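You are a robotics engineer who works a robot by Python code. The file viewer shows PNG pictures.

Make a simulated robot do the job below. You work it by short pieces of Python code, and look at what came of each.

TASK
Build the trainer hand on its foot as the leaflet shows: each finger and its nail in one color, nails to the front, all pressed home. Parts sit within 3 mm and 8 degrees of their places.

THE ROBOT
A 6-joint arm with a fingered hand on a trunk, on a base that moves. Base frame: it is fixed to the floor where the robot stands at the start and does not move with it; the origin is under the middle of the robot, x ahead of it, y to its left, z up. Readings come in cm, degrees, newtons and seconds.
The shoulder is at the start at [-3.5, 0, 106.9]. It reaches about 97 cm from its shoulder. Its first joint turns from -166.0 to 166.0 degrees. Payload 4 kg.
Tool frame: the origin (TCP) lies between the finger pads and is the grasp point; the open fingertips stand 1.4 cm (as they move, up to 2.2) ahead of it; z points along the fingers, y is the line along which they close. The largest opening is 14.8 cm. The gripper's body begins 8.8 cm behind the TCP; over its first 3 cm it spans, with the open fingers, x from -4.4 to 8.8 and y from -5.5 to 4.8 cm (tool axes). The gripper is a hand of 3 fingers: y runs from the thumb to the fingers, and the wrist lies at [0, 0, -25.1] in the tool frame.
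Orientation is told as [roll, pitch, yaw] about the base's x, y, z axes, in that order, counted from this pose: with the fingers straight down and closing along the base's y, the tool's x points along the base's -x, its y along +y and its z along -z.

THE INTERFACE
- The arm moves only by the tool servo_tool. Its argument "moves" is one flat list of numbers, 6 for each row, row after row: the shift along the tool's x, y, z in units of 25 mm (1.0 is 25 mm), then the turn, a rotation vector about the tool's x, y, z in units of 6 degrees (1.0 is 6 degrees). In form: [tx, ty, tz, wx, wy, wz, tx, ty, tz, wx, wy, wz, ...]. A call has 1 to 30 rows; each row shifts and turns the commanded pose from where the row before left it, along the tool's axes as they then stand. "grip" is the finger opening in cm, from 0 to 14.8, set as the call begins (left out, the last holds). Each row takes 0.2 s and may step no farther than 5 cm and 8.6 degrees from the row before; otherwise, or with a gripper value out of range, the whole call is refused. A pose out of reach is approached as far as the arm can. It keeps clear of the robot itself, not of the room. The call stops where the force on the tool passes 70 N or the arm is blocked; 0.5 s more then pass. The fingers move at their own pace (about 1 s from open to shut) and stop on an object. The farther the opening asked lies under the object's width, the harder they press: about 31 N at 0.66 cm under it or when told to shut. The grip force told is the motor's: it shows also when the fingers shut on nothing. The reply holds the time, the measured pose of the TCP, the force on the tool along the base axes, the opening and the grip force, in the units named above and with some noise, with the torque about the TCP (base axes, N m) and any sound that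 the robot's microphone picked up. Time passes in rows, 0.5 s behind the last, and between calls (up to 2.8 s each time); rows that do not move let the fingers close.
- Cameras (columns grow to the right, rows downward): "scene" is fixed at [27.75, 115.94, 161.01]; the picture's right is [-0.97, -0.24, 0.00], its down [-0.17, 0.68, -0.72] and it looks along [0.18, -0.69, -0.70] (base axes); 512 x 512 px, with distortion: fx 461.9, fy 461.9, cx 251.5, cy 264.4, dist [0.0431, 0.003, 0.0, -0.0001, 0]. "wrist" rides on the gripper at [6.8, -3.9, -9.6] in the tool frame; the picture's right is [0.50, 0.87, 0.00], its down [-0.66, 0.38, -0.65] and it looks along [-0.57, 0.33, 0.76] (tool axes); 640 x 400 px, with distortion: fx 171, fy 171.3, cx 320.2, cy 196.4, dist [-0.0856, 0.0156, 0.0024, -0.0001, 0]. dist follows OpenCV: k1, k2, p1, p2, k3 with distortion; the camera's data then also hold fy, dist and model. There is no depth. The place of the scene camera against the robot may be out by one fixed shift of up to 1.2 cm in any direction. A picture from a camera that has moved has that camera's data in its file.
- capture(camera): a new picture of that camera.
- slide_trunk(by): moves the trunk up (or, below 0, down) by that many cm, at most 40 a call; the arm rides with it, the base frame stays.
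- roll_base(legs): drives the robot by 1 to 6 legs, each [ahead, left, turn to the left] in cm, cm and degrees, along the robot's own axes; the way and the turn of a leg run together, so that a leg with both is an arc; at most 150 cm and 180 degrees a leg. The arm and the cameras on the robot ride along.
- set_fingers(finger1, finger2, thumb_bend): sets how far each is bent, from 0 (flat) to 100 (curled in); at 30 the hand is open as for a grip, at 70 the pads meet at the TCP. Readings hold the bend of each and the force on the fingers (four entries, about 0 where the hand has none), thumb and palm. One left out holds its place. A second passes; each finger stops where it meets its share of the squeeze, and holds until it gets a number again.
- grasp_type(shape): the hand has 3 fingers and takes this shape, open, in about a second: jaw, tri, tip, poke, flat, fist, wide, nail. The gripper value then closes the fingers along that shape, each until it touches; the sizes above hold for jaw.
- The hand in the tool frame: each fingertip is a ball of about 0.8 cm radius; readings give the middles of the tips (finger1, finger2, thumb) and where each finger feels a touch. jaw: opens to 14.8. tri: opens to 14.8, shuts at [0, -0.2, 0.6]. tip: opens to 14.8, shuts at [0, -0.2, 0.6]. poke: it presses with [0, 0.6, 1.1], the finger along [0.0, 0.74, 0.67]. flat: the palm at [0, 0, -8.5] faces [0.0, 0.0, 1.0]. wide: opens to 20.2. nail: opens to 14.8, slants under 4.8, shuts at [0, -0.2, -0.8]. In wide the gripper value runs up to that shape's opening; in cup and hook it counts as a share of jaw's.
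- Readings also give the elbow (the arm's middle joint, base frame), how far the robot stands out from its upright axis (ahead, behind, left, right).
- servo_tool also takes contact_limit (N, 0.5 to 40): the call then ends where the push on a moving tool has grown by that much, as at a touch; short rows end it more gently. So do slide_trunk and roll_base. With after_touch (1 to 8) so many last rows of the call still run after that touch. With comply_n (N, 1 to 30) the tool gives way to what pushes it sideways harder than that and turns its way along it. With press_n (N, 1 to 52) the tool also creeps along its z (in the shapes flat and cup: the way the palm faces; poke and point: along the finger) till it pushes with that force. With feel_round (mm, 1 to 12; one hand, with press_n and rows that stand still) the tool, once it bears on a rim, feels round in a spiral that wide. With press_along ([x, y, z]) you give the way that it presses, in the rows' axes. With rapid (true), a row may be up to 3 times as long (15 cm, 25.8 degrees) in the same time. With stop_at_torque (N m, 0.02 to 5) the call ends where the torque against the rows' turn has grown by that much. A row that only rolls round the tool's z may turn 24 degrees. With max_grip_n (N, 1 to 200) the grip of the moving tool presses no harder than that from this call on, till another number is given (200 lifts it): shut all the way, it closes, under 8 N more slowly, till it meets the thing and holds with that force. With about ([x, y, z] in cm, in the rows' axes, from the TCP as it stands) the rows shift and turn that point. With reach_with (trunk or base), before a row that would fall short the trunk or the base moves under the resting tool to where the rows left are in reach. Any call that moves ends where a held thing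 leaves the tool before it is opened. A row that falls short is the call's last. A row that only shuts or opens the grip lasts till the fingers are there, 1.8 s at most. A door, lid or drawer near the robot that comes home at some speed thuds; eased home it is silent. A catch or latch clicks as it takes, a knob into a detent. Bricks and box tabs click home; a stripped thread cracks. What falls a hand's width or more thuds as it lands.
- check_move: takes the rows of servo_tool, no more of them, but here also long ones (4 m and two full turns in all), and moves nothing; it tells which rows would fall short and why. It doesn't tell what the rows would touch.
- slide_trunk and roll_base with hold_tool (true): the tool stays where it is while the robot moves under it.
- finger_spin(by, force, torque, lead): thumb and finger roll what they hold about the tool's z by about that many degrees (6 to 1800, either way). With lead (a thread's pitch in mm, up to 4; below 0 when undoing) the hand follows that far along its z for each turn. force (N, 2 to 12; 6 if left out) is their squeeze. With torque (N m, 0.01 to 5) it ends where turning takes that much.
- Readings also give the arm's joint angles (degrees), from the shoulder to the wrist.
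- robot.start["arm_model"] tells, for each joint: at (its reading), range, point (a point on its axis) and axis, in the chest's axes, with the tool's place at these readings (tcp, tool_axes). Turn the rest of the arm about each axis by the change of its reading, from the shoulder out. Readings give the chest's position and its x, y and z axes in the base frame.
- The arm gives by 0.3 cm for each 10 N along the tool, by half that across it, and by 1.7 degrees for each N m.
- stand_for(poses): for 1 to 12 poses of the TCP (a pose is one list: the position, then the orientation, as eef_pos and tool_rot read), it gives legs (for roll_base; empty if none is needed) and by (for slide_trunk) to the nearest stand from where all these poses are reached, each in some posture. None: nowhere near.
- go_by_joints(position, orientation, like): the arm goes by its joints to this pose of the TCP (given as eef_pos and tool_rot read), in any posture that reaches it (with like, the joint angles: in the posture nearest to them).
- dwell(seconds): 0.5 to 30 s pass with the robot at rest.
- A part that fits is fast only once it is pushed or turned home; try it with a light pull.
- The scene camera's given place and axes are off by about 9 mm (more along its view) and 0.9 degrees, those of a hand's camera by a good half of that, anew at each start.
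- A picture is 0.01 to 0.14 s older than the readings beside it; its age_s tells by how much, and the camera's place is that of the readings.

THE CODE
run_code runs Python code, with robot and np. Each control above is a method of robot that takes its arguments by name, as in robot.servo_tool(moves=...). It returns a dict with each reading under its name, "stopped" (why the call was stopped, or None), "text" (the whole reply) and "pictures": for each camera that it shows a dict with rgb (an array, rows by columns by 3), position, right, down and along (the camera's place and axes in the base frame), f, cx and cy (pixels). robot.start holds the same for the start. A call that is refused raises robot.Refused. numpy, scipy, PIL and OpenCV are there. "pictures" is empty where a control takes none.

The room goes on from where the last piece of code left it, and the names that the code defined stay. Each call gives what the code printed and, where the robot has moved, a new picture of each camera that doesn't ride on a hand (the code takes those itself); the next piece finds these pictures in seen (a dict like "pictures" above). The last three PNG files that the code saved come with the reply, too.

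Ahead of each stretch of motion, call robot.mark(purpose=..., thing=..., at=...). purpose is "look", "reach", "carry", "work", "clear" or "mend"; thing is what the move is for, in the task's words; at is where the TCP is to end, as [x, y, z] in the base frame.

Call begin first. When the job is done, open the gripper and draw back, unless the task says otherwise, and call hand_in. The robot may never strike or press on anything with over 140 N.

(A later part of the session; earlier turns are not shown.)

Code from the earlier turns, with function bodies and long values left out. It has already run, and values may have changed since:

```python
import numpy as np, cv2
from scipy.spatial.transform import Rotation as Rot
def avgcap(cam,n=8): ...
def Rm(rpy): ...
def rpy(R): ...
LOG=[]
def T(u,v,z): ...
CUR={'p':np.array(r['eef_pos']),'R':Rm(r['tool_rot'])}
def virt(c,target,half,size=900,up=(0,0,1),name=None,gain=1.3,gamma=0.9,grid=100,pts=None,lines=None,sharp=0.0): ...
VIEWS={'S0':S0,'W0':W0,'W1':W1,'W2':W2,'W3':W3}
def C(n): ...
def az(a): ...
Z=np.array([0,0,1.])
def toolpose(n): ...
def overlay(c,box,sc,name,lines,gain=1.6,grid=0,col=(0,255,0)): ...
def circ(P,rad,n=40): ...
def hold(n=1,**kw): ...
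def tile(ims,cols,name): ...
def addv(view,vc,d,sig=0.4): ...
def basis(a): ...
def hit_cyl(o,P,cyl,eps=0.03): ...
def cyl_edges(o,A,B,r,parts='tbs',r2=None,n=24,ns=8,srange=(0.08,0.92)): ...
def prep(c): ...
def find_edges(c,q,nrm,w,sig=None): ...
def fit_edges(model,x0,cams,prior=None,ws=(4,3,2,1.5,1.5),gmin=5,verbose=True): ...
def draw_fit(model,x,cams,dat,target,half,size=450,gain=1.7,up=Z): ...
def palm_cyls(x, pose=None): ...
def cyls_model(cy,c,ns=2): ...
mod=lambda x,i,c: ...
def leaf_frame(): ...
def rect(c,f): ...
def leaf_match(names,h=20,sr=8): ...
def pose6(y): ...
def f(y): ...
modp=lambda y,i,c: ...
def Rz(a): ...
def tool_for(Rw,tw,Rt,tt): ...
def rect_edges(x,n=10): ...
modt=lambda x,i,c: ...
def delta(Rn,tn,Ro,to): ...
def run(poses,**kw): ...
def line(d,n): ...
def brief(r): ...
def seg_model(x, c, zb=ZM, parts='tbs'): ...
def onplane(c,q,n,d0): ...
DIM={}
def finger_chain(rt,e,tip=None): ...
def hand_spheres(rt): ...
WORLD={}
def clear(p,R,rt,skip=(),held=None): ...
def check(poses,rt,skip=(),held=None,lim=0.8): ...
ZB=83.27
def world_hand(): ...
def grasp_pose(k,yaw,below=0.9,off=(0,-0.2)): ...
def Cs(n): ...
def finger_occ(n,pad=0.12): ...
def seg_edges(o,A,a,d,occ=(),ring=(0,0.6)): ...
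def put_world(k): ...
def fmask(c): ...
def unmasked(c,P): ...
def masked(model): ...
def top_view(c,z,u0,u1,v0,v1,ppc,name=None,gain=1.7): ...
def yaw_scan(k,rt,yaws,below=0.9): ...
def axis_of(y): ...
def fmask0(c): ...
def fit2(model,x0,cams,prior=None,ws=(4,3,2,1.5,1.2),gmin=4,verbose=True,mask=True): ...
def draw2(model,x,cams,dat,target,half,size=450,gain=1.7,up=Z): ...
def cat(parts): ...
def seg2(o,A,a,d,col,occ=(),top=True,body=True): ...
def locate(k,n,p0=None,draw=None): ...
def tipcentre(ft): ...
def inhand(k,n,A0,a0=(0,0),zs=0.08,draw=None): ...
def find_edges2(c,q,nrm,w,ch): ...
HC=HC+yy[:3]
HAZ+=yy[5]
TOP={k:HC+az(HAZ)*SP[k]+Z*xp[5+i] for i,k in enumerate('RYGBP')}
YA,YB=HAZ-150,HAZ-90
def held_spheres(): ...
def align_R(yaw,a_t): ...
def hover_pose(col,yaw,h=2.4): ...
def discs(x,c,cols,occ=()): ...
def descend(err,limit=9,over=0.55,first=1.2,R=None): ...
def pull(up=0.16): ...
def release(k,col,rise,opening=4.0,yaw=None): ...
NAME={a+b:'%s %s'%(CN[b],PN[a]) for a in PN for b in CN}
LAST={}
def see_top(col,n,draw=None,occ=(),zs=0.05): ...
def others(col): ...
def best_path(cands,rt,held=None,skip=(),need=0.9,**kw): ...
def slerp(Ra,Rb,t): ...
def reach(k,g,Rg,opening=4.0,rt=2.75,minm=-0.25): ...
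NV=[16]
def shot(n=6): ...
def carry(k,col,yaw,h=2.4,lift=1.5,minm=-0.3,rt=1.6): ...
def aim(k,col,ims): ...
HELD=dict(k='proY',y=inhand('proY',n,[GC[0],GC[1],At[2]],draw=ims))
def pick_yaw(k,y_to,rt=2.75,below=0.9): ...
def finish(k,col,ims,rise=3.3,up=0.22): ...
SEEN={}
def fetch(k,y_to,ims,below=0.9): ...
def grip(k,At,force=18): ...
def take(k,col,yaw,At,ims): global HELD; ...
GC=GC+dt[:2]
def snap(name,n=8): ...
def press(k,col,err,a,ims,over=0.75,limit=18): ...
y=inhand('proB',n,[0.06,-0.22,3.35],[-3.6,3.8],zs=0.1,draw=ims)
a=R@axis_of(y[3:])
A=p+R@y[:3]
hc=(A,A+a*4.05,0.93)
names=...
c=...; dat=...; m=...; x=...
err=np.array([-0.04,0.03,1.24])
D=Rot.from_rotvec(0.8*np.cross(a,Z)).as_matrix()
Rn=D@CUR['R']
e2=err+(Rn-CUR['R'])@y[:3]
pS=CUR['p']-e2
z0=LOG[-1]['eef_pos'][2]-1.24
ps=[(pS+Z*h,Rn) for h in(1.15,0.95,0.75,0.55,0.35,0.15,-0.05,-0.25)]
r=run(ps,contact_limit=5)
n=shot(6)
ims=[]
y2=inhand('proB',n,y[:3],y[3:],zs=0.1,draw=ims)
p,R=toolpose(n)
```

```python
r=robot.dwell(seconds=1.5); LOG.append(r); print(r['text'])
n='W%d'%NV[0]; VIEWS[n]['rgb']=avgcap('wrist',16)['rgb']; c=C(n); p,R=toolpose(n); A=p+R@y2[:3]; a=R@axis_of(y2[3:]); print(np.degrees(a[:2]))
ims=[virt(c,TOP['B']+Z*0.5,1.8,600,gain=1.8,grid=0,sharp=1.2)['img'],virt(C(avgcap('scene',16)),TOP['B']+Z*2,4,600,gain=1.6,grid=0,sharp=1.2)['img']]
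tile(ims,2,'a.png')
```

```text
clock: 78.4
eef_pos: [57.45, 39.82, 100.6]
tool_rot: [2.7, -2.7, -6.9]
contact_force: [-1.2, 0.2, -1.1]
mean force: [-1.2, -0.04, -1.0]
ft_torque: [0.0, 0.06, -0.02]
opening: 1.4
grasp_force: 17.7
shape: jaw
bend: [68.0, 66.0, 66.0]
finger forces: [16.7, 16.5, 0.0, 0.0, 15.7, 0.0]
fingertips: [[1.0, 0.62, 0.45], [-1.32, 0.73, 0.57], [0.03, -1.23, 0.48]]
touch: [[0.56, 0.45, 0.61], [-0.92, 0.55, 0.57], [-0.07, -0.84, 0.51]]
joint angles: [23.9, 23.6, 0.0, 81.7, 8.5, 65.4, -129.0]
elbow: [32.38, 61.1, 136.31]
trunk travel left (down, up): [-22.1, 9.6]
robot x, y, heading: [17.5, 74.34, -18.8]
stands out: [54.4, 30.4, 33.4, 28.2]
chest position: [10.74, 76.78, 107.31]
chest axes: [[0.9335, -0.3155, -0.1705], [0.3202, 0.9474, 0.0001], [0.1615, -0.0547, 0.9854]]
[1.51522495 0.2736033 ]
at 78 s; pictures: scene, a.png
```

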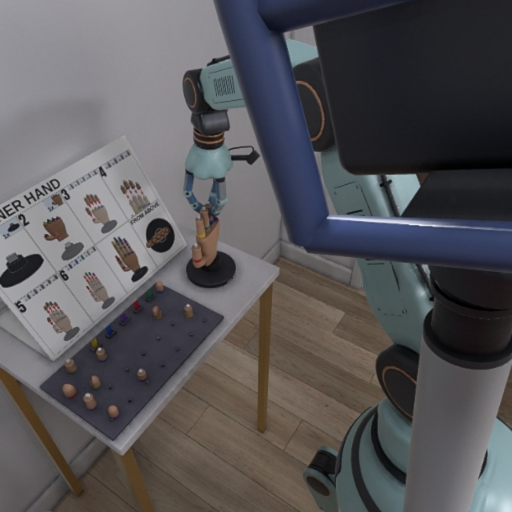

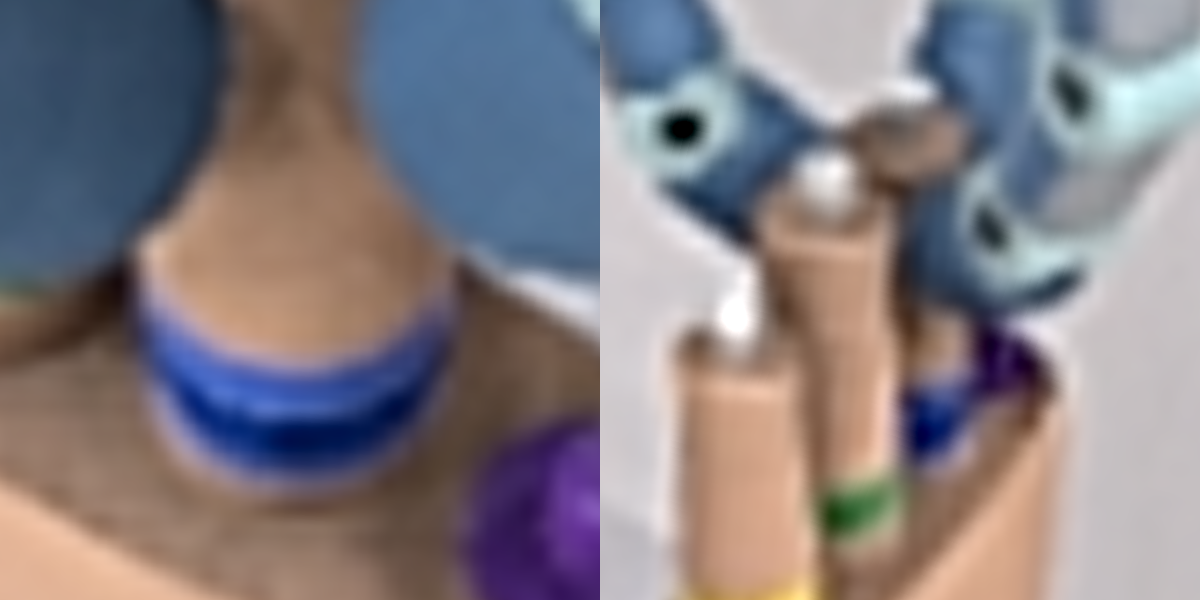

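```python
robot.mark(purpose='work',thing=NAME['proB'],at=[57.35,39.82,100.0])
p0=CUR['p']+np.array([-0.11,0,0]); Rn=CUR['R'].copy(); p0[2]=100.6
ps=[(p0,Rn)]+[(p0-Z*0.25*(i+1),Rn) for i in range(6)]
r=run(ps,contact_limit=24,max_grip_n=24); brief(r); print(r['stopped'],r['fingertips'],r['finger forces'],r.get('touch'))
n=shot(6); ims=[]; y2=inhand('proB',n,y[:3],y[3:],zs=0.2,draw=ims); p,R=toolpose(n); print('bottom-seat',np.round(p+R@y2[:3]-TOP['B'],2)); tile(ims,1,'a.png')
```

```text
t 80.1 pos [57.34, 39.8, 99.85] rot [2.6, -3.0, -6.8] F [0.2, -1.6, 16.1] mF None M [0.03, -0.01, 0.01] open 1.51 gf 24.1 heard snap stop 
None [[1.0, 0.62, 0.45], [-1.32, 0.81, 0.63], [-0.02, -1.23, 0.39]] [25.3, 25.5, 0.0, 0.0, 23.8, 0.0] [[0.67, 0.37, 0.53], [-0.84, 0.64, 0.49], [-0.15, -0.84, 0.45]]
n [54] mad [0.24] in hand [ 0.01 -0.14  3.31 -4.26  4.42] +- [0.03 0.02 0.06 0.42 0.34]  at tips [-0.19  0.07  0.57] tips [-0.21  0.08  0.49]
bottom-seat [-0.13  0.01  0.02]
at 80 s; pictures: scene, a.png
```

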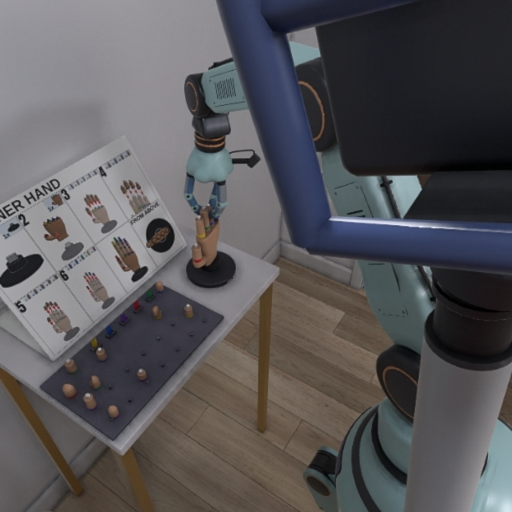

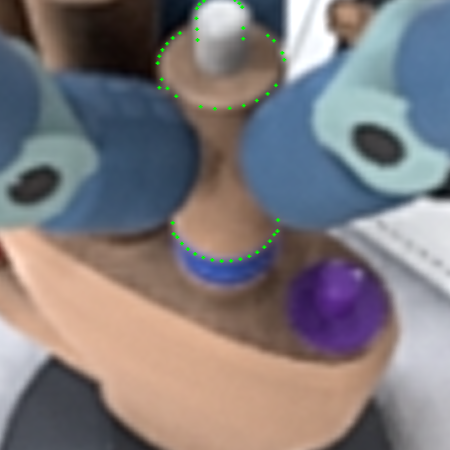

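```python
LOOK=np.array([-0.866,0.5,0]); BIAS=0.09; TB=np.array([-1.3,1.0])
def press(k,col,err,a,ims,over=0.95,limit=24,bias=None):
    R=None; err=np.array(err)+CUR['R']@LOOK*(BIAS if bias is None else bias); a=CUR['R']@axis_of(HELD['y'][3:5]-TB)
    if np.degrees(np.hypot(a[0],a[1]))>2.0:
        D=Rot.from_rotvec(0.8*np.cross(a,Z)).as_matrix(); R=D@CUR['R']; err=err+(R-CUR['R'])@HELD['y'][:3]
    check([(CUR['p']-err,CUR['R'] if R is None else R)],tipcentre(LOG[-1]['fingertips'])[1])
    robot.mark(purpose='work',thing=NAME[k],at=list(CUR['p']-err))
    r=descend(err,limit=limit,over=over,R=R)
    n=shot(4); y2=inhand(k,n,HELD['y'][:3],HELD['y'][3:],zs=0.3,draw=ims); p,R=toolpose(n); print('bottom-seat',np.round(p+R@y2[:3]-TOP[col],2))
    return r.get('heard')
def hover_pose(col,yaw,h=2.4):
    y=HELD['y']; t=y[3:5]-TB; R=align_R(yaw,axis_of(t)) if np.hypot(*t)>2.5 else Rm([0,0,yaw]); return TOP[col]+np.array([0,0.04,h])-R@(y[:3]+LOOK*BIAS),R
ims=[]; finish('proB','B',ims,rise=3.8,up=0.3); At=fetch('proP',YB,ims); tile(ims,3,'a.png')
```

```text
t 81.2 pos [57.33, 39.96, 99.96] rot [2.7, -2.6, -6.8] F [0.6, -1.8, -3.5] mF [-0.07, -0.74, -3.12] M [-0.03, -0.03, 0.02] open 1.5 gf 24.4 heard None stop 
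   rose 0.11
t 83.2 pos [57.39, 39.94, 103.92] rot [2.7, -2.8, -6.7] F [-0.5, 0.1, 0.7] mF None M [0.03, -0.02, 0.02] open 3.9 gf 0.0 heard None stop 
n [58] mad [0.37] top B [-0.03  0.04  0.01] [0.03 0.01 0.04]
pick yaw -19.0 clear 0.95
path rows 16 margin 0.12 {}
t 86.8 pos [67.98, 80.73, 85.85] rot [-0.1, -0.2, -18.8] F [1.0, 0.0, 0.0] mF None M [-0.02, 0.01, -0.03] open 3.9 gf 0.1 heard None stop 
n [70] mad [0.31] [-0.13 -0.03  0.16] in tool [ 0.14 -0.12  2.52]
at 87 s; pictures: scene, b.png, a.png
```

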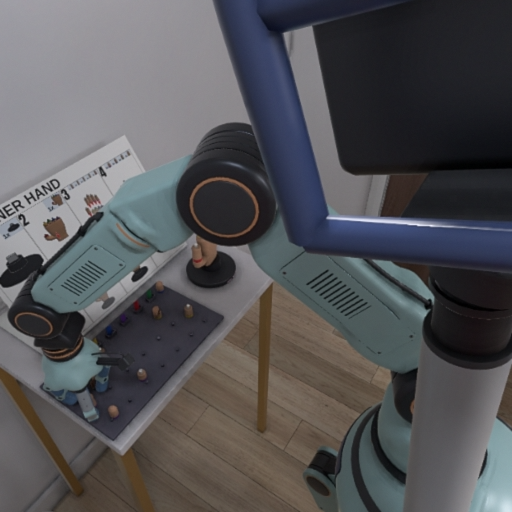

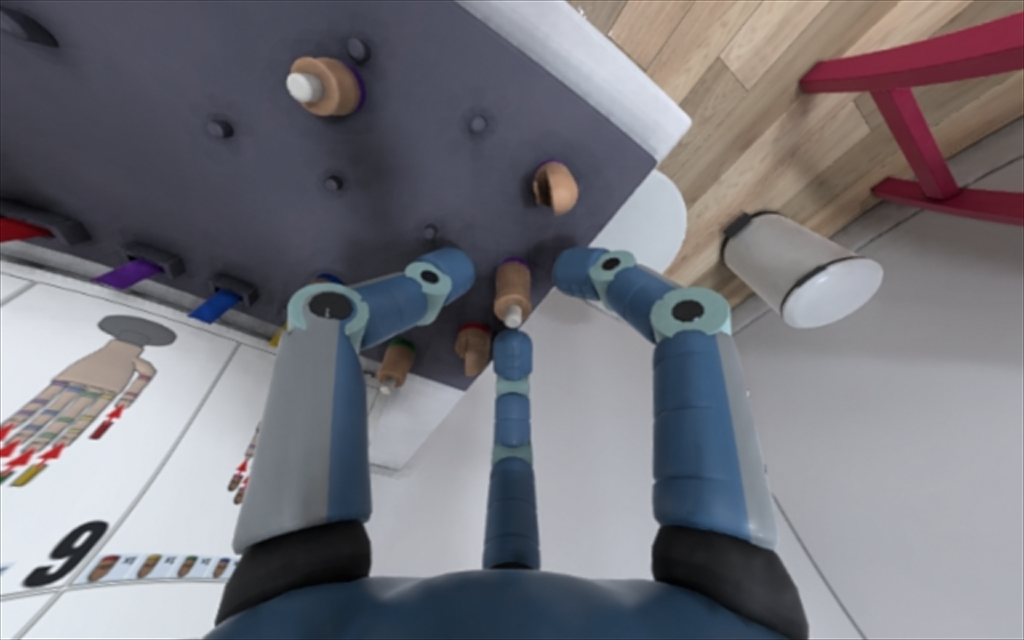

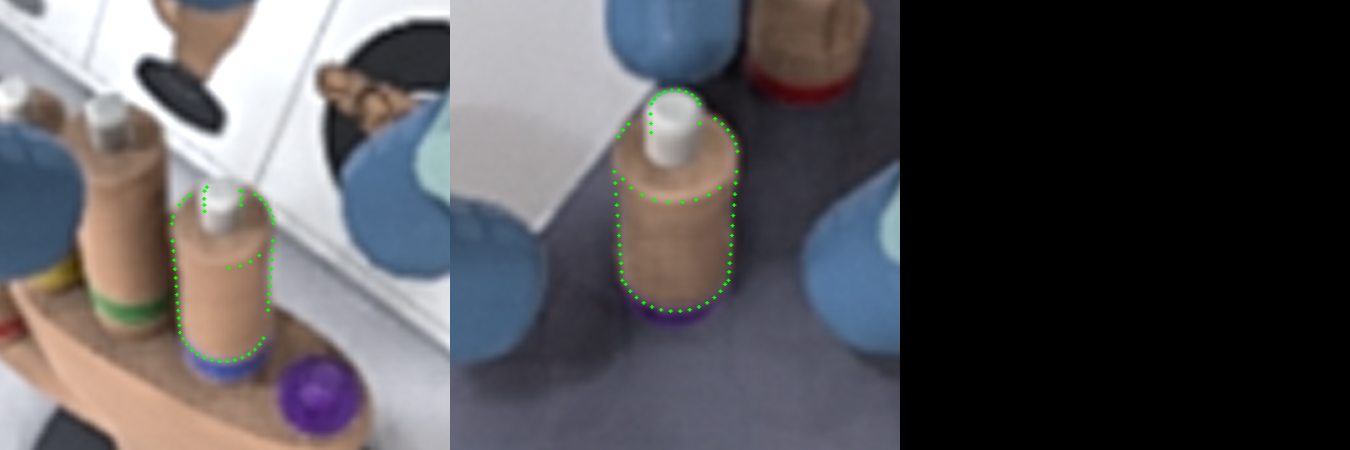

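```python
def grip(k,At,force=22):
    d=np.r_[(At+LOOK*BIAS)[:2]-GC,0]; q=CUR['p']+(CUR['R']@d if np.linalg.norm(d)>0.18 else 0); R=CUR['R'].copy()
    r=run([(q,R)]*(1 if np.linalg.norm(d)<=0.18 else 6),grip=0.0,max_grip_n=force); brief(r)
    if r['grasp_force']<8: r=run([(q,R)]); brief(r)
    print('  ',r['fingertips'],r['finger forces']); WORLD.pop(k,None); return r
ims=[]; err,a=take('proP','P',YB,At,ims); tile(ims,3,'a.png')
```

```text
t 88.5 pos [67.94, 80.69, 85.88] rot [0.0, -0.2, -18.8] F [0.3, -0.1, 0.9] mF [-0.28, -0.2, 0.33] M [0.01, 0.0, 0.04] open 0.98 gf 15.4 heard None stop 
   [[1.12, 0.72, 0.61], [-1.08, 0.67, 0.56], [-0.02, -1.21, 0.63]] [17.9, 16.6, 0.0, 0.0, 17.5, 0.1]
n [49] mad [0.23] in hand [0.13 0.   2.42 0.67 0.98] +- [0.03 0.02 0.05 0.48 0.44]  at tips [0.15 0.04 0.55] tips [0.03 0.06 0.6 ]
path rows 19 margin -0.28 {'fingG': 0.62, 'fingB': 0.25}
t 92.7 pos [57.64, 37.64, 100.68] rot [0.1, 0.1, -6.9] F [0.4, 1.0, 0.0] mF None M [0.03, -0.01, -0.01] open 1.0 gf 15.5 heard None stop 
   [[1.12, 0.72, 0.61], [-1.03, 0.68, 0.5], [-0.02, -1.21, 0.63]] [15.9, 13.8, 0.0, 0.1, 15.0, 0.1]
n [45] mad [0.24] in hand [ 0.12 -0.02  2.4   1.12  1.74] +- [0.03 0.03 0.05 0.46 0.57]  at tips [0.16 0.04 0.55] tips [0.06 0.05 0.58]
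n [22] mad [0.19] disc [0.03 0.04 0.01 0.  ] [0.02 0.01 0.03 0.01]
err [-0.04 -0.05  2.33] tilt [-0.9  1.8]
at 93 s; pictures: scene, a.png
```

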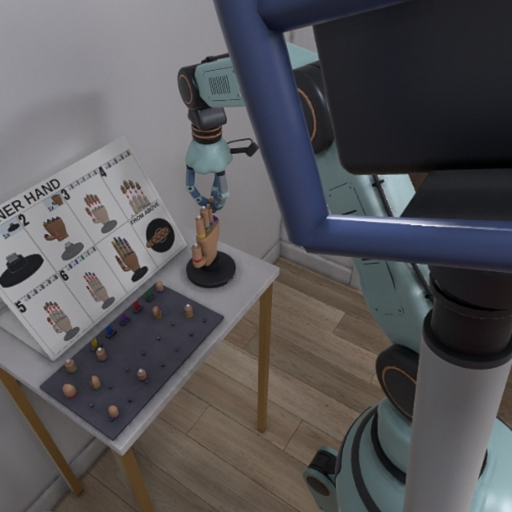

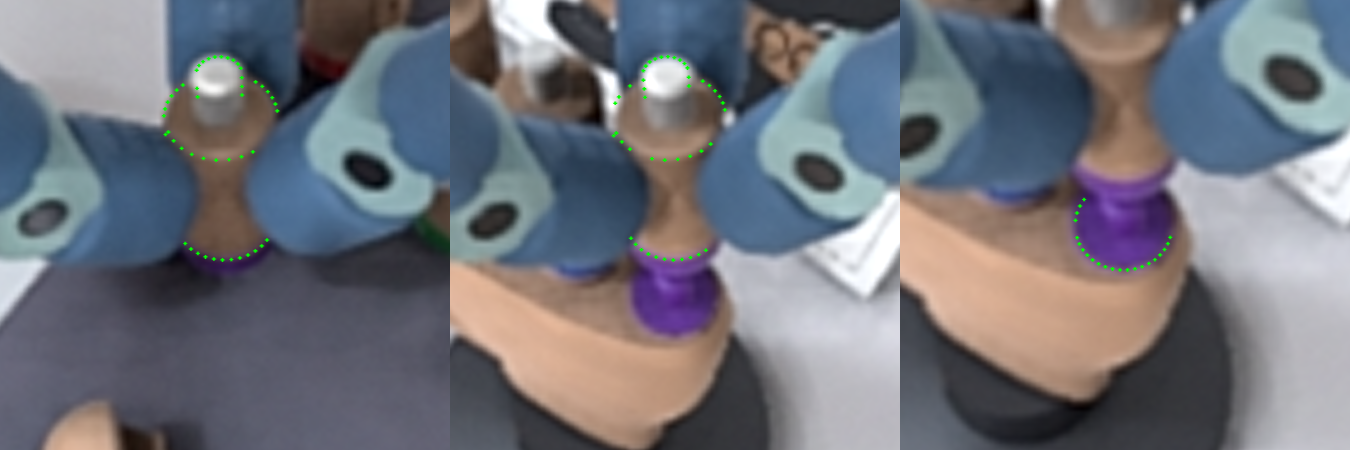

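```python
def press(k,col,err,a,ims,over=0.95,limit=24,bias=None):
    R=None; err=np.array(err)+CUR['R']@LOOK*(BIAS if bias is None else bias); a=CUR['R']@axis_of(HELD['y'][3:5]-TB)
    if np.degrees(np.hypot(a[0],a[1]))>3.5:
        D=Rot.from_rotvec(0.7*np.cross(a,Z)).as_matrix(); R=D@CUR['R']; err=err+(R-CUR['R'])@HELD['y'][:3]
    check([(CUR['p']-err,CUR['R'] if R is None else R)],tipcentre(LOG[-1]['fingertips'])[1])
    robot.mark(purpose='work',thing=NAME[k],at=list(CUR['p']-err))
    r=descend(err,limit=limit,over=over,R=R)
    n=shot(4); y2=inhand(k,n,HELD['y'][:3],HELD['y'][3:],zs=0.3,draw=ims); p,R=toolpose(n); print('bottom-seat',np.round(p+R@y2[:3]-TOP[col],2))
    return r.get('heard')
ims=[]; h=press('proP','P',err,a,ims)
if h=='snap':
    finish('proP','P',ims,rise=5.2,up=0.27); At=fetch('midY',YA,ims,below=0.8)
tile(ims,3,'a.png')
```

```text
clearance {'fingB': 0.21, 'fingP': 0.63}
t 95.3 pos [57.39, 37.75, 98.5] rot [-0.3, -0.4, -6.9] F [-1.2, -2.6, 20.6] mF None M [-0.01, 0.03, -0.01] open 1.26 gf 21.8 heard snap stop 
   above seat by 0.15 cmd -0.95 [26.0, 24.3, 0.1, 0.1, 27.1, 0.0] [[1.19, 0.66, 0.51], [-1.1, 0.63, 0.56], [-0.05, -1.21, 0.52]]
n [43] mad [0.22] in hand [ 0.21 -0.07  2.12  0.73  1.31] +- [0.03 0.04 0.06 0.49 0.6 ]  at tips [ 0.23 -0.03  0.55] tips [0.05 0.07 0.53]
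bottom-seat [-0.22  0.06  0.43]
t 96.2 pos [57.45, 37.72, 98.53] rot [0.0, -0.1, -7.1] F [-1.0, -3.4, -2.8] mF [-0.87, -3.21, -2.15] M [-0.06, 0.04, -0.03] open 1.26 gf 21.8 heard None stop 
   rose 0.03
t 98.9 pos [57.52, 37.92, 103.98] rot [0.0, -0.2, -7.0] F [1.0, 1.1, 0.2] mF None M [0.0, -0.02, 0.01] open 4.07 gf 0.1 heard None stop 
n [65] mad [0.21] top P [-0.    0.24  0.03] [0.02 0.01 0.04]
pick yaw -67.0 clear 3.25
path rows 11 margin 0.05 {'mat': 0.73}
t 101.4 pos [58.04, 55.95, 85.07] rot [0.0, 0.0, -66.8] F [-0.5, -0.4, -0.3] mF None M [0.0, 0.01, 0.01] open 4.07 gf 0.0 heard None stop 
n [69] mad [0.21] [ 0.03 -0.05  0.04] in tool [-0.13 -0.02  1.81]
at 101 s; pictures: scene, b.png, a.png
```

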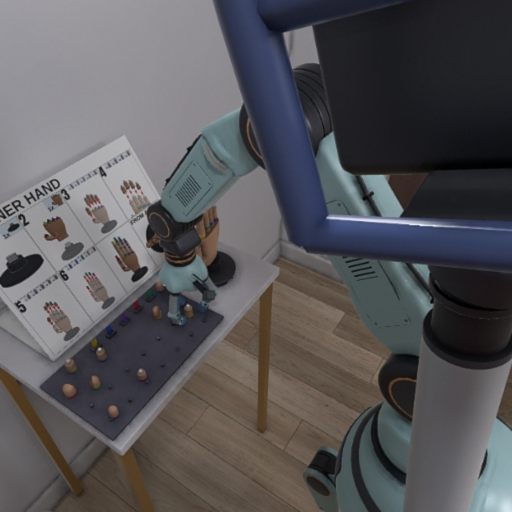

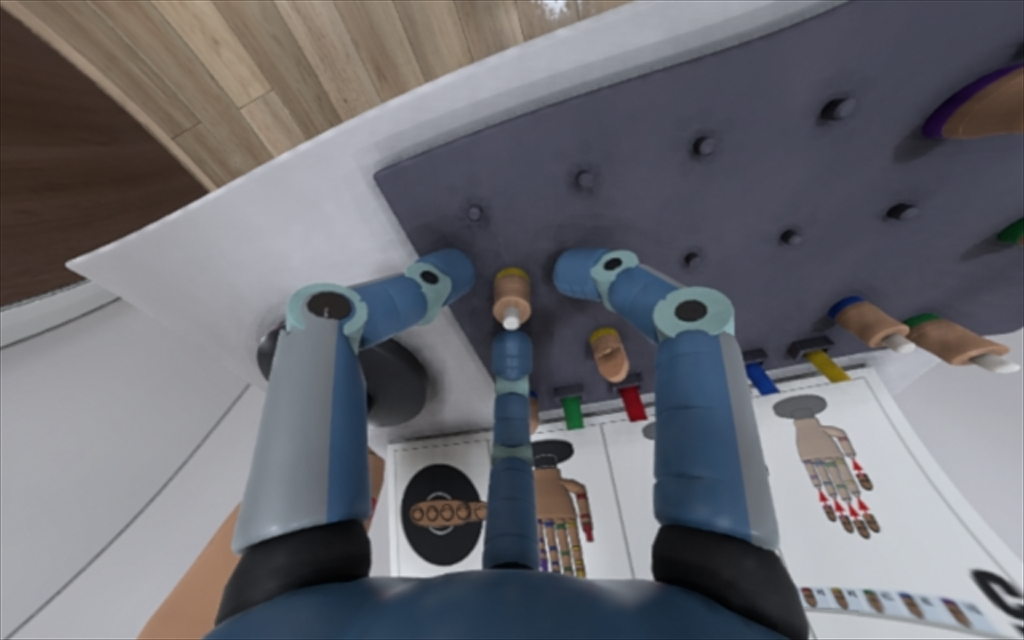

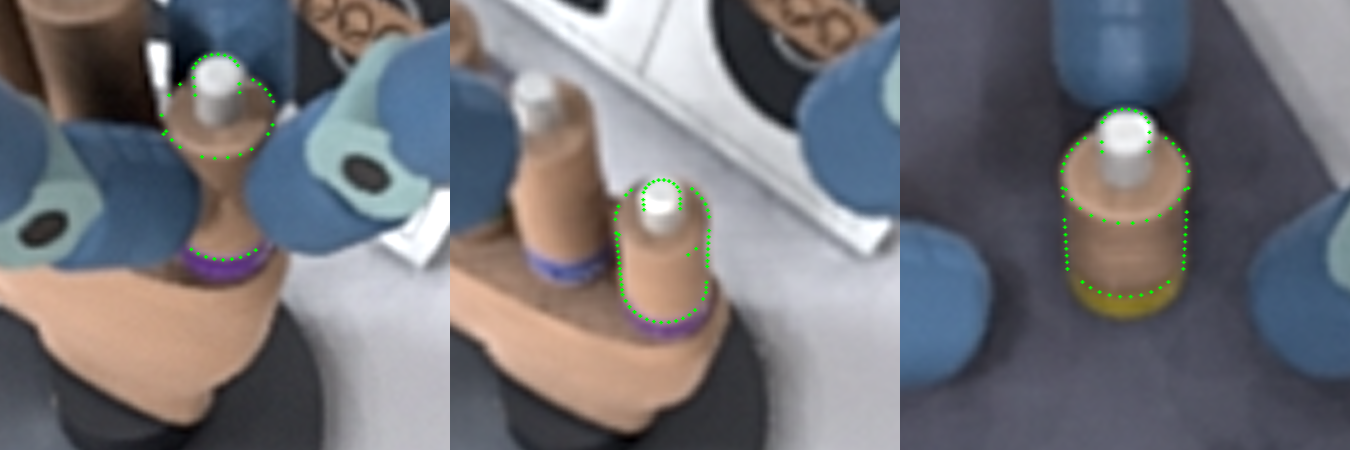

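```python
def foot_fit(n):
    c=C(n)
    def m(x,i,c):
        A=np.array([x[0],x[1],82.9]); P,Tn=cyl_edges(c['position'],A,A+Z*0.8,x[2],'tb',n=40); return P,Tn,~hit_cyl(c['position'],P,(A,A+Z*22,3.2))&~hit_cyl(c['position'],P,(A+az(HAZ)*5.5+Z*6,A+az(HAZ)*5.5+Z*16,1.8)),A,3
    x,sd,dat=fit2(lambda x,i,c:cat([m(x,i,c)]),[HC[0],HC[1],6.0],[c],ws=(3,2,1.5)); print(n,np.round(x,2),np.round(sd,2)); return x
VIEWS['Sa']=avgcap('scene',8)
for n in('S0','S10','Sa','W9','W13','W16','W%d'%(NV[0]-1),'W26'): foot_fit(n)
ims=[]; err,a=take('midY','Y',YA,At,ims); tile(ims,3,'a.png')
```

```text
n [60] mad [0.16] S0 [57.71 41.06  5.92] [0.02 0.03 0.02]
n [58] mad [0.18] S10 [57.69 41.1   5.94] [0.02 0.03 0.02]
n [44] mad [0.36] Sa [57.95 41.02  6.08] [0.04 0.04 0.03]
n [39] mad [0.14] W9 [57.76 41.    5.91] [0.02 0.02 0.02]
n [46] mad [0.14] W13 [57.74 41.03  5.95] [0.03 0.02 0.02]
n [45] mad [0.15] W16 [57.59 41.08  5.91] [0.03 0.02 0.03]
n [62] mad [0.16] W39 [57.77 41.01  5.96] [0.02 0.01 0.02]
n [58] mad [0.13] W26 [57.69 40.82  5.92] [0.02 0.01 0.02]
t 103.3 pos [57.98, 56.05, 85.12] rot [0.0, -0.1, -66.8] F [-0.4, 0.3, 0.7] mF [0.06, -0.16, 0.22] M [0.01, 0.0, -0.02] open 1.37 gf 15.4 heard None stop 
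   [[1.18, 0.7, 0.44], [-1.01, 0.66, 0.63], [-0.08, -1.44, 0.49]] [13.6, 13.7, 0.0, 0.1, 13.9, 0.1]
n [45] mad [0.21] in hand [ 0.02 -0.04  1.81 -0.22 -0.92] +- [0.03 0.03 0.05 0.68 0.69]  at tips [ 0.02 -0.06  0.55] tips [ 0.1  -0.1   0.52]
path rows 9 margin 0.32 {'mat': 0.73}
t 105.5 pos [58.19, 44.39, 104.79] rot [0.0, 0.1, -66.8] F [-0.7, -0.4, -0.5] mF None M [0.0, -0.01, 0.01] open 1.41 gf 15.0 heard None stop 
   [[1.03, 0.71, 0.51], [-1.01, 0.66, 0.63], [-0.08, -1.44, 0.49]] [13.1, 14.1, 0.1, 0.0, 15.0, 0.0]
n [45] mad [0.26] in hand [-0.   -0.03  1.8   0.22 -1.59] +- [0.03 0.03 0.05 0.69 0.71]  at tips [ 0.   -0.06  0.55] tips [ 0.03 -0.14  0.54]
n [48] mad [0.31] top Y [-0.11  0.05 -0.03] [0.02 0.02 0.05]
err [0.07 0.11 2.36] tilt [-1.6 -0.5]
at 106 s; pictures: scene, a.png
```

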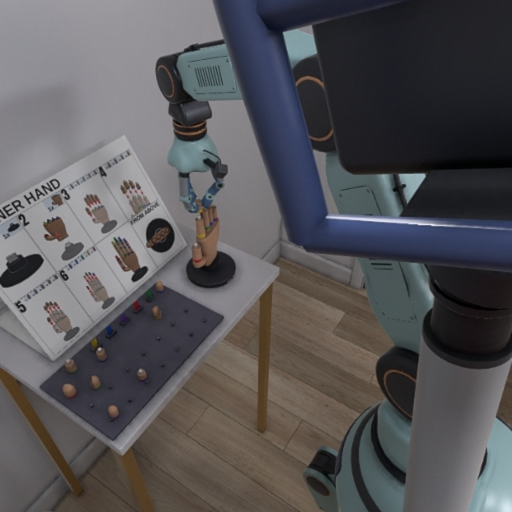

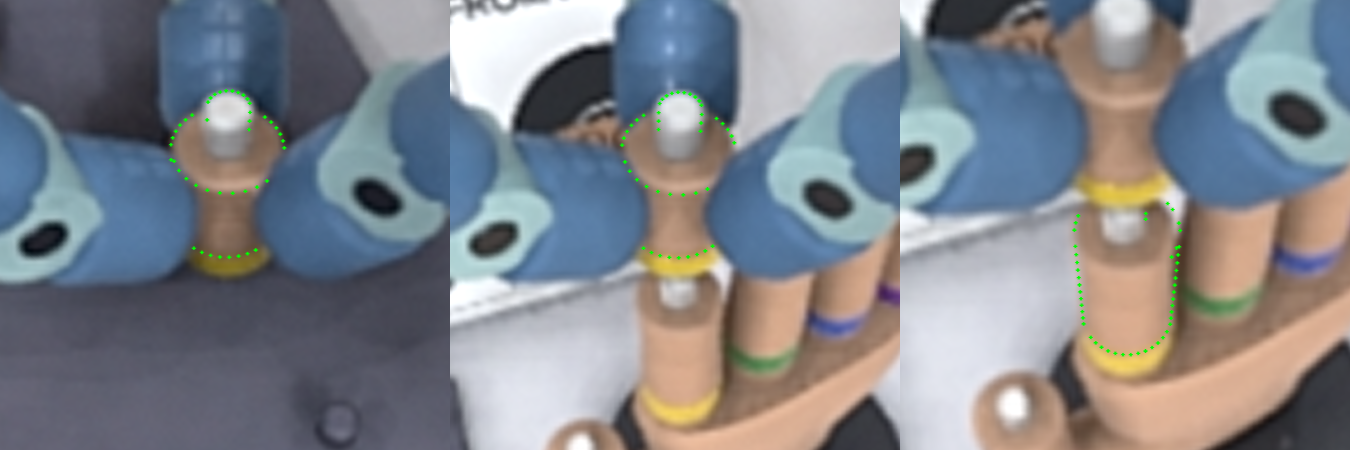

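```python
def seg3(o,A,a,d,col,occ=()):
    B=A+a*d[1]; Pg=B+a*d[4]; parts=[]
    P,Tn=cyl_edges(o,A,B,d[2],'s',r2=d[3],ns=10,srange=(0.4,0.95)); parts.append((P,Tn,True,(A+B)/2,-1))
    P,Tn=cyl_edges(o,A,B,d[3],'t',n=20); parts.append((P,Tn,~hit_cyl(o,P,(B,Pg,0.45)),B,-1))
    P,Tn=cyl_edges(o,A,B,d[3]-0.03,'n',n=14); parts.append((P,Tn,True,B,-1))
    P,Tn=cyl_edges(o,B,Pg,0.29,'bs',n=8,ns=3,srange=(0.2,0.7)); parts.append((P,Tn,True,B+a*d[4]*0.3,2))
    P,Tn,vis,Pin,ch=cat(parts); vis=vis.copy()
    for cy in occ: vis&=~hit_cyl(o,P,cy)
    return P,Tn,vis,Pin,ch
def see_top2(col,n,draw=None,occ=(),zs=0.03):
    k=LAST[col]; c=C(n); A0=TOP[col]-Z*DIM[k][1]
    m=lambda x,i,c:seg3(c['position'],A0+x,Z,DIM[k],col,occ=list(occ)+others(col))
    x,sd,dat=fit2(m,np.zeros(3),[c],prior=lambda x:x/np.array([0.3,0.3,zs]),ws=(3,2,1.5,1.2),gmin=3); print('top2',col,np.round(x,2),np.round(sd,2))
    if draw is not None: draw+=draw2(m,x,[c],dat,TOP[col],2.2,450)
    return x
n='W%d'%NV[0]; p,R=toolpose(n); y=HELD['y']; A=p+R@y[:3]; hc=(A,A+Z*2.3,0.95); ims=[]
x=see_top2('Y',n,ims,[hc]); print(A-TOP['Y']-x)
for k,v in SEEN.items():
    sv=(LAST[k[-1]],); x2=see_top2(k[-1],v[0][0],ims); print(np.round(v[0][1],2))
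tile(ims,3,'a.png')
```

```text
n [43] mad [0.27] top2 Y [ 0.03 -0.06 -0.01] [0.02 0.01 0.03]
[-0.07591161  0.22069657  2.33841621]
n [42] mad [0.28] top2 Y [ 0.07  0.11 -0.02] [0.02 0.02 0.03]
[ 0.04  0.14 -0.02]
n [47] mad [0.3] top2 G [-0.1  -0.09 -0.01] [0.02 0.01 0.03]
[-0.08 -0.08 -0.04]
n [45] mad [0.28] top2 B [ 0.02  0.07 -0.01] [0.02 0.01 0.03]
[-0.03  0.04  0.01]
n [51] mad [0.24] top2 P [0.06 0.27 0.  ] [0.02 0.01 0.03]
[-0.    0.24  0.03]
at 106 s; pictures: a.png
```

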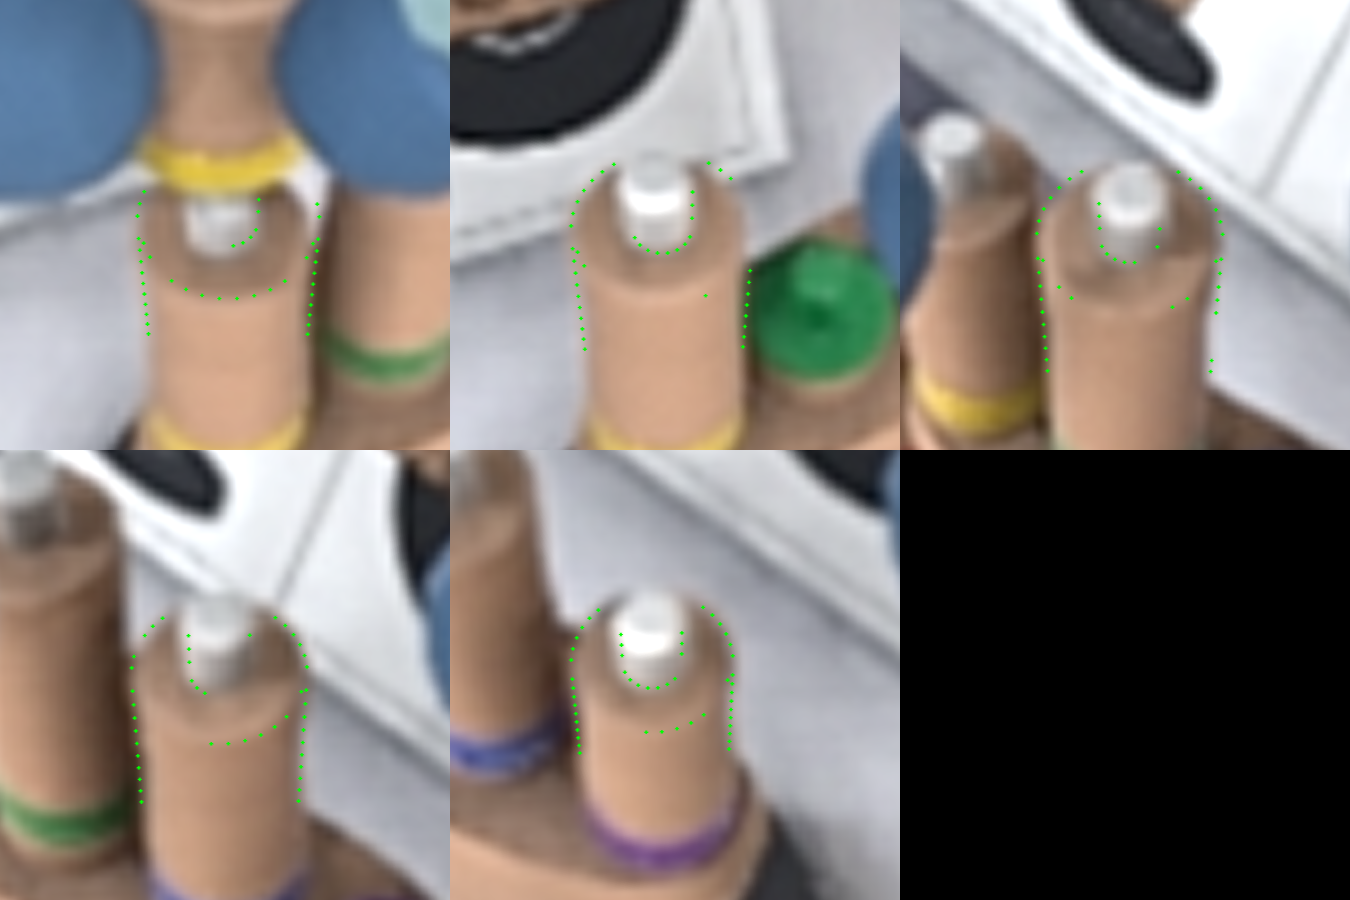

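```python
def aim(k,col,ims):
    n=shot(8); c=C(n); y=inhand(k,n,HELD['y'][:3],HELD['y'][3:],draw=ims); HELD['y']=y; p,R=toolpose(n); a=R@axis_of(y[3:]); A=p+R@y[:3]
    hc=(A,A+a*DIM[k][1],DIM[k][2]+0.08)
    x=0.5*(see_top(col,n,ims,occ=[hc])+see_top2(col,n,ims,occ=[hc]))
    err=A-(TOP[col]+x[:3]); print('err',np.round(err,2),'tilt',np.round(np.degrees(a[:2]),1),'z bias',round(HELD.get('zg',0)-y[2],2)); return err,a
def take(k,col,yaw,At,ims):
    global HELD
    r=grip(k,At); n=shot(); HELD=dict(k=k,y=inhand(k,n,[GC[0],GC[1],At[2]]),zg=toolpose(n)[0][2]-ZB)
    r=carry(k,col,yaw); return aim(k,col,ims)
err=np.array([0.0,0.16,2.35])
ims=[]; h=press('midY','Y',err,a,ims,over=0.8,bias=0.04)
if h=='snap':
    finish('midY','Y',ims,rise=3.2,up=0.25); At=fetch('midG',YB,ims,below=0.8)
tile(ims,3,'a.png')
```

```text
clearance {'fingY': 0.23, 'fingG': 0.21}
t 108.1 pos [58.15, 44.25, 102.86] rot [0.0, -0.1, -66.8] F [-0.1, -0.4, 3.6] mF None M [0.0, -0.03, -0.01] open 1.48 gf 22.5 heard None stop stopped in row 9: the force on the tool changed by as much a
   above seat by 0.42 cmd 0.36 [21.1, 20.9, 0.1, 0.0, 20.6, 0.1] [[1.17, 0.56, 0.54], [-0.97, 0.57, 0.47], [0.0, -1.49, 0.51]]
n [45] mad [0.15] in hand [-0.03  0.07  1.82  0.41 -5.53] +- [0.04 0.03 0.06 0.69 0.64]  at tips [-0.02 -0.06  0.56] tips [ 0.1  -0.19  0.51]
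bottom-seat [0.04 0.09 0.42]
at 108 s; pictures: scene, a.png
```

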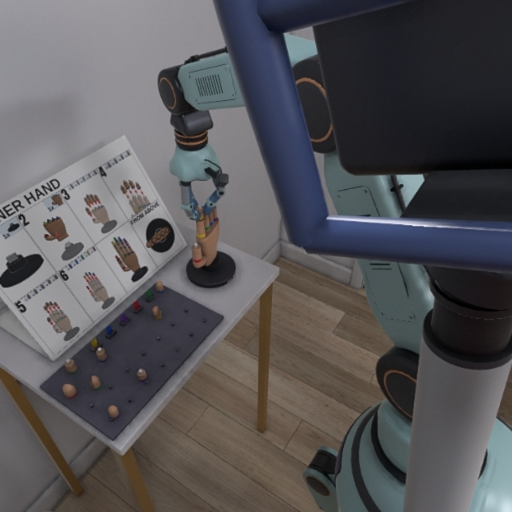

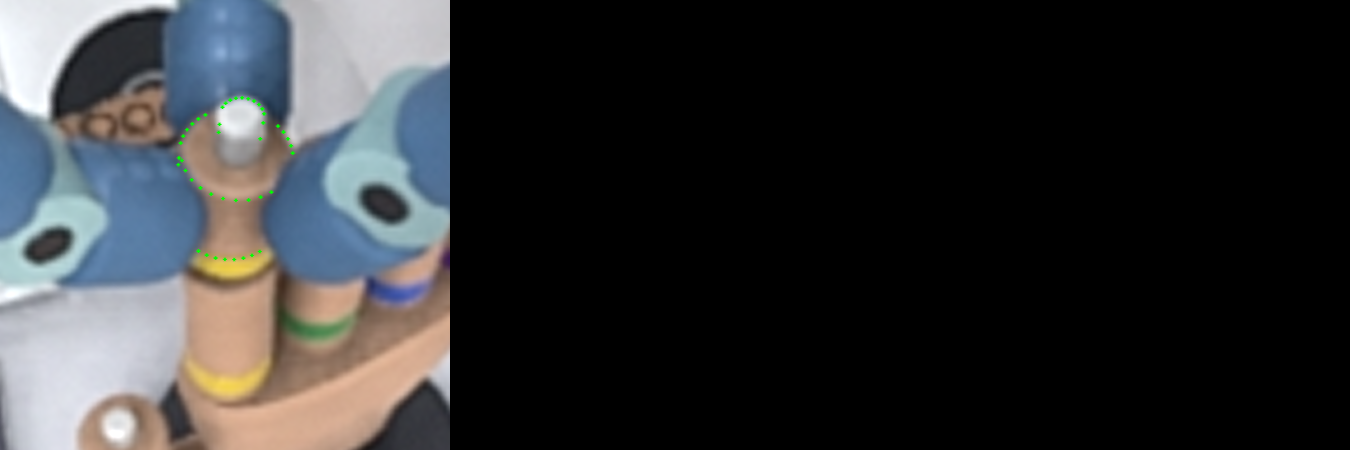

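```python
def right_and_press(k,col,y2,tb,gap,ims,limit=24,depth=0.8):
    a=CUR['R']@axis_of(y2[3:5]-tb); D=Rot.from_rotvec(np.cross(a,Z)).as_matrix(); Rn=D@CUR['R']; p0=CUR['p']-(Rn-CUR['R'])@y2[:3]; p0[2]=LOG[-1]['eef_pos'][2]
    robot.mark(purpose='mend',thing=NAME[k],at=list(p0-Z*gap))
    n=int(np.ceil((gap+depth)/0.25)); ps=[(p0,Rn)]+[(p0-Z*(gap+depth)*(i+1)/n,Rn) for i in range(n)]
    r=run(ps,contact_limit=limit); brief(r); print(r['fingertips'],r['finger forces'])
    n=shot(4); y3=inhand(k,n,y2[:3],y2[3:],zs=0.3,draw=ims); p,R=toolpose(n); print('bottom-seat',np.round(p+R@y3[:3]-TOP[col],2),'tilt',np.round(np.degrees((R@axis_of(y3[3:]))[:2]),1))
    return r.get('heard')
ims=[]; h=right_and_press('midY','Y',np.array([-0.03,0.07,1.82,0.41,-5.53]),np.array([-0.2,-0.9]),0.45,ims); tile(ims,1,'a.png')
```

```text
t 109.5 pos [58.34, 44.31, 102.25] rot [-4.4, 0.4, -67.2] F [0.7, -1.2, 14.8] mF None M [-0.04, 0.03, 0.01] open 1.48 gf 21.4 heard snap stop 
[[1.13, 0.64, 0.41], [-0.97, 0.57, 0.47], [0.0, -1.49, 0.51]] [21.6, 22.4, 0.1, 0.1, 22.1, 0.1]
n [42] mad [0.15] in hand [-0.01  0.06  1.69  1.03 -6.49] +- [0.04 0.04 0.06 0.8  0.69]  at tips [ 0.01 -0.07  0.56] tips [ 0.11 -0.18  0.46]
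bottom-seat [ 0.09  0.16 -0.12] tilt [-2.1 -0.2]
at 110 s; pictures: scene, a.png
```

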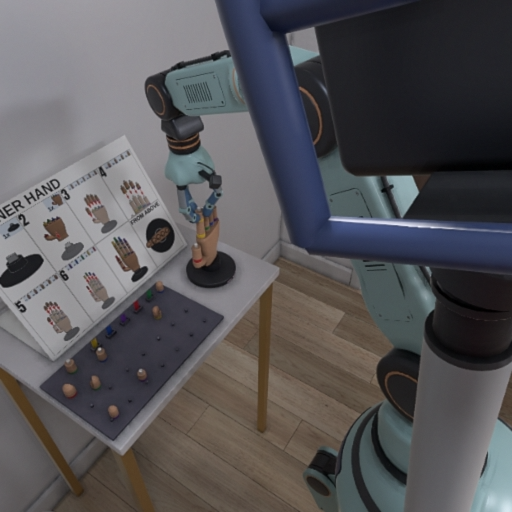

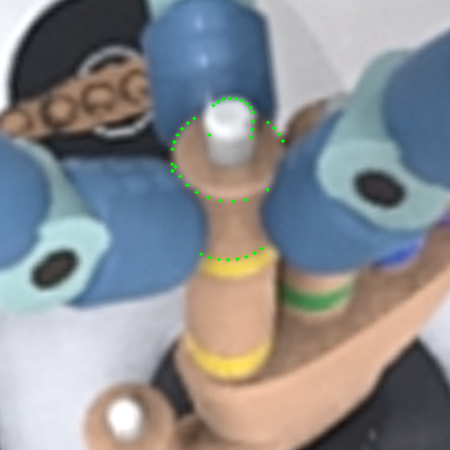

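```python
ims=[]; finish('midY','Y',ims,rise=3.4,up=0.25); At=fetch('midG',YB,ims,below=0.8); tile(ims,3,'a.png')
```

```text
t 110.7 pos [58.35, 44.32, 102.38] rot [-4.5, 0.5, -67.2] F [0.3, -0.1, -3.3] mF [0.95, -0.16, -2.67] M [-0.03, -0.01, -0.02] open 1.39 gf 22.4 heard None stop 
   rose 0.13
t 112.7 pos [58.23, 44.19, 106.02] rot [-4.5, 0.5, -67.2] F [0.1, 0.2, 0.2] mF None M [-0.03, -0.01, -0.03] open 4.03 gf 0.1 heard None stop 
n [55] mad [0.34] top Y [ 0.01 -0.03 -0.04] [0.02 0.02 0.05]
pick yaw -7.0 clear 0.94
path rows 14 margin 0.12 {}
t 115.9 pos [75.17, 74.8, 85.41] rot [0.1, 0.1, -7.0] F [-0.3, -0.4, -0.2] mF None M [0.01, 0.0, -0.01] open 4.03 gf 0.0 heard None stop 
n [64] mad [0.3] [-0.2   0.02  0.12] in tool [ 0.14 -0.22  1.96]
at 116 s; pictures: scene, b.png, a.png
```

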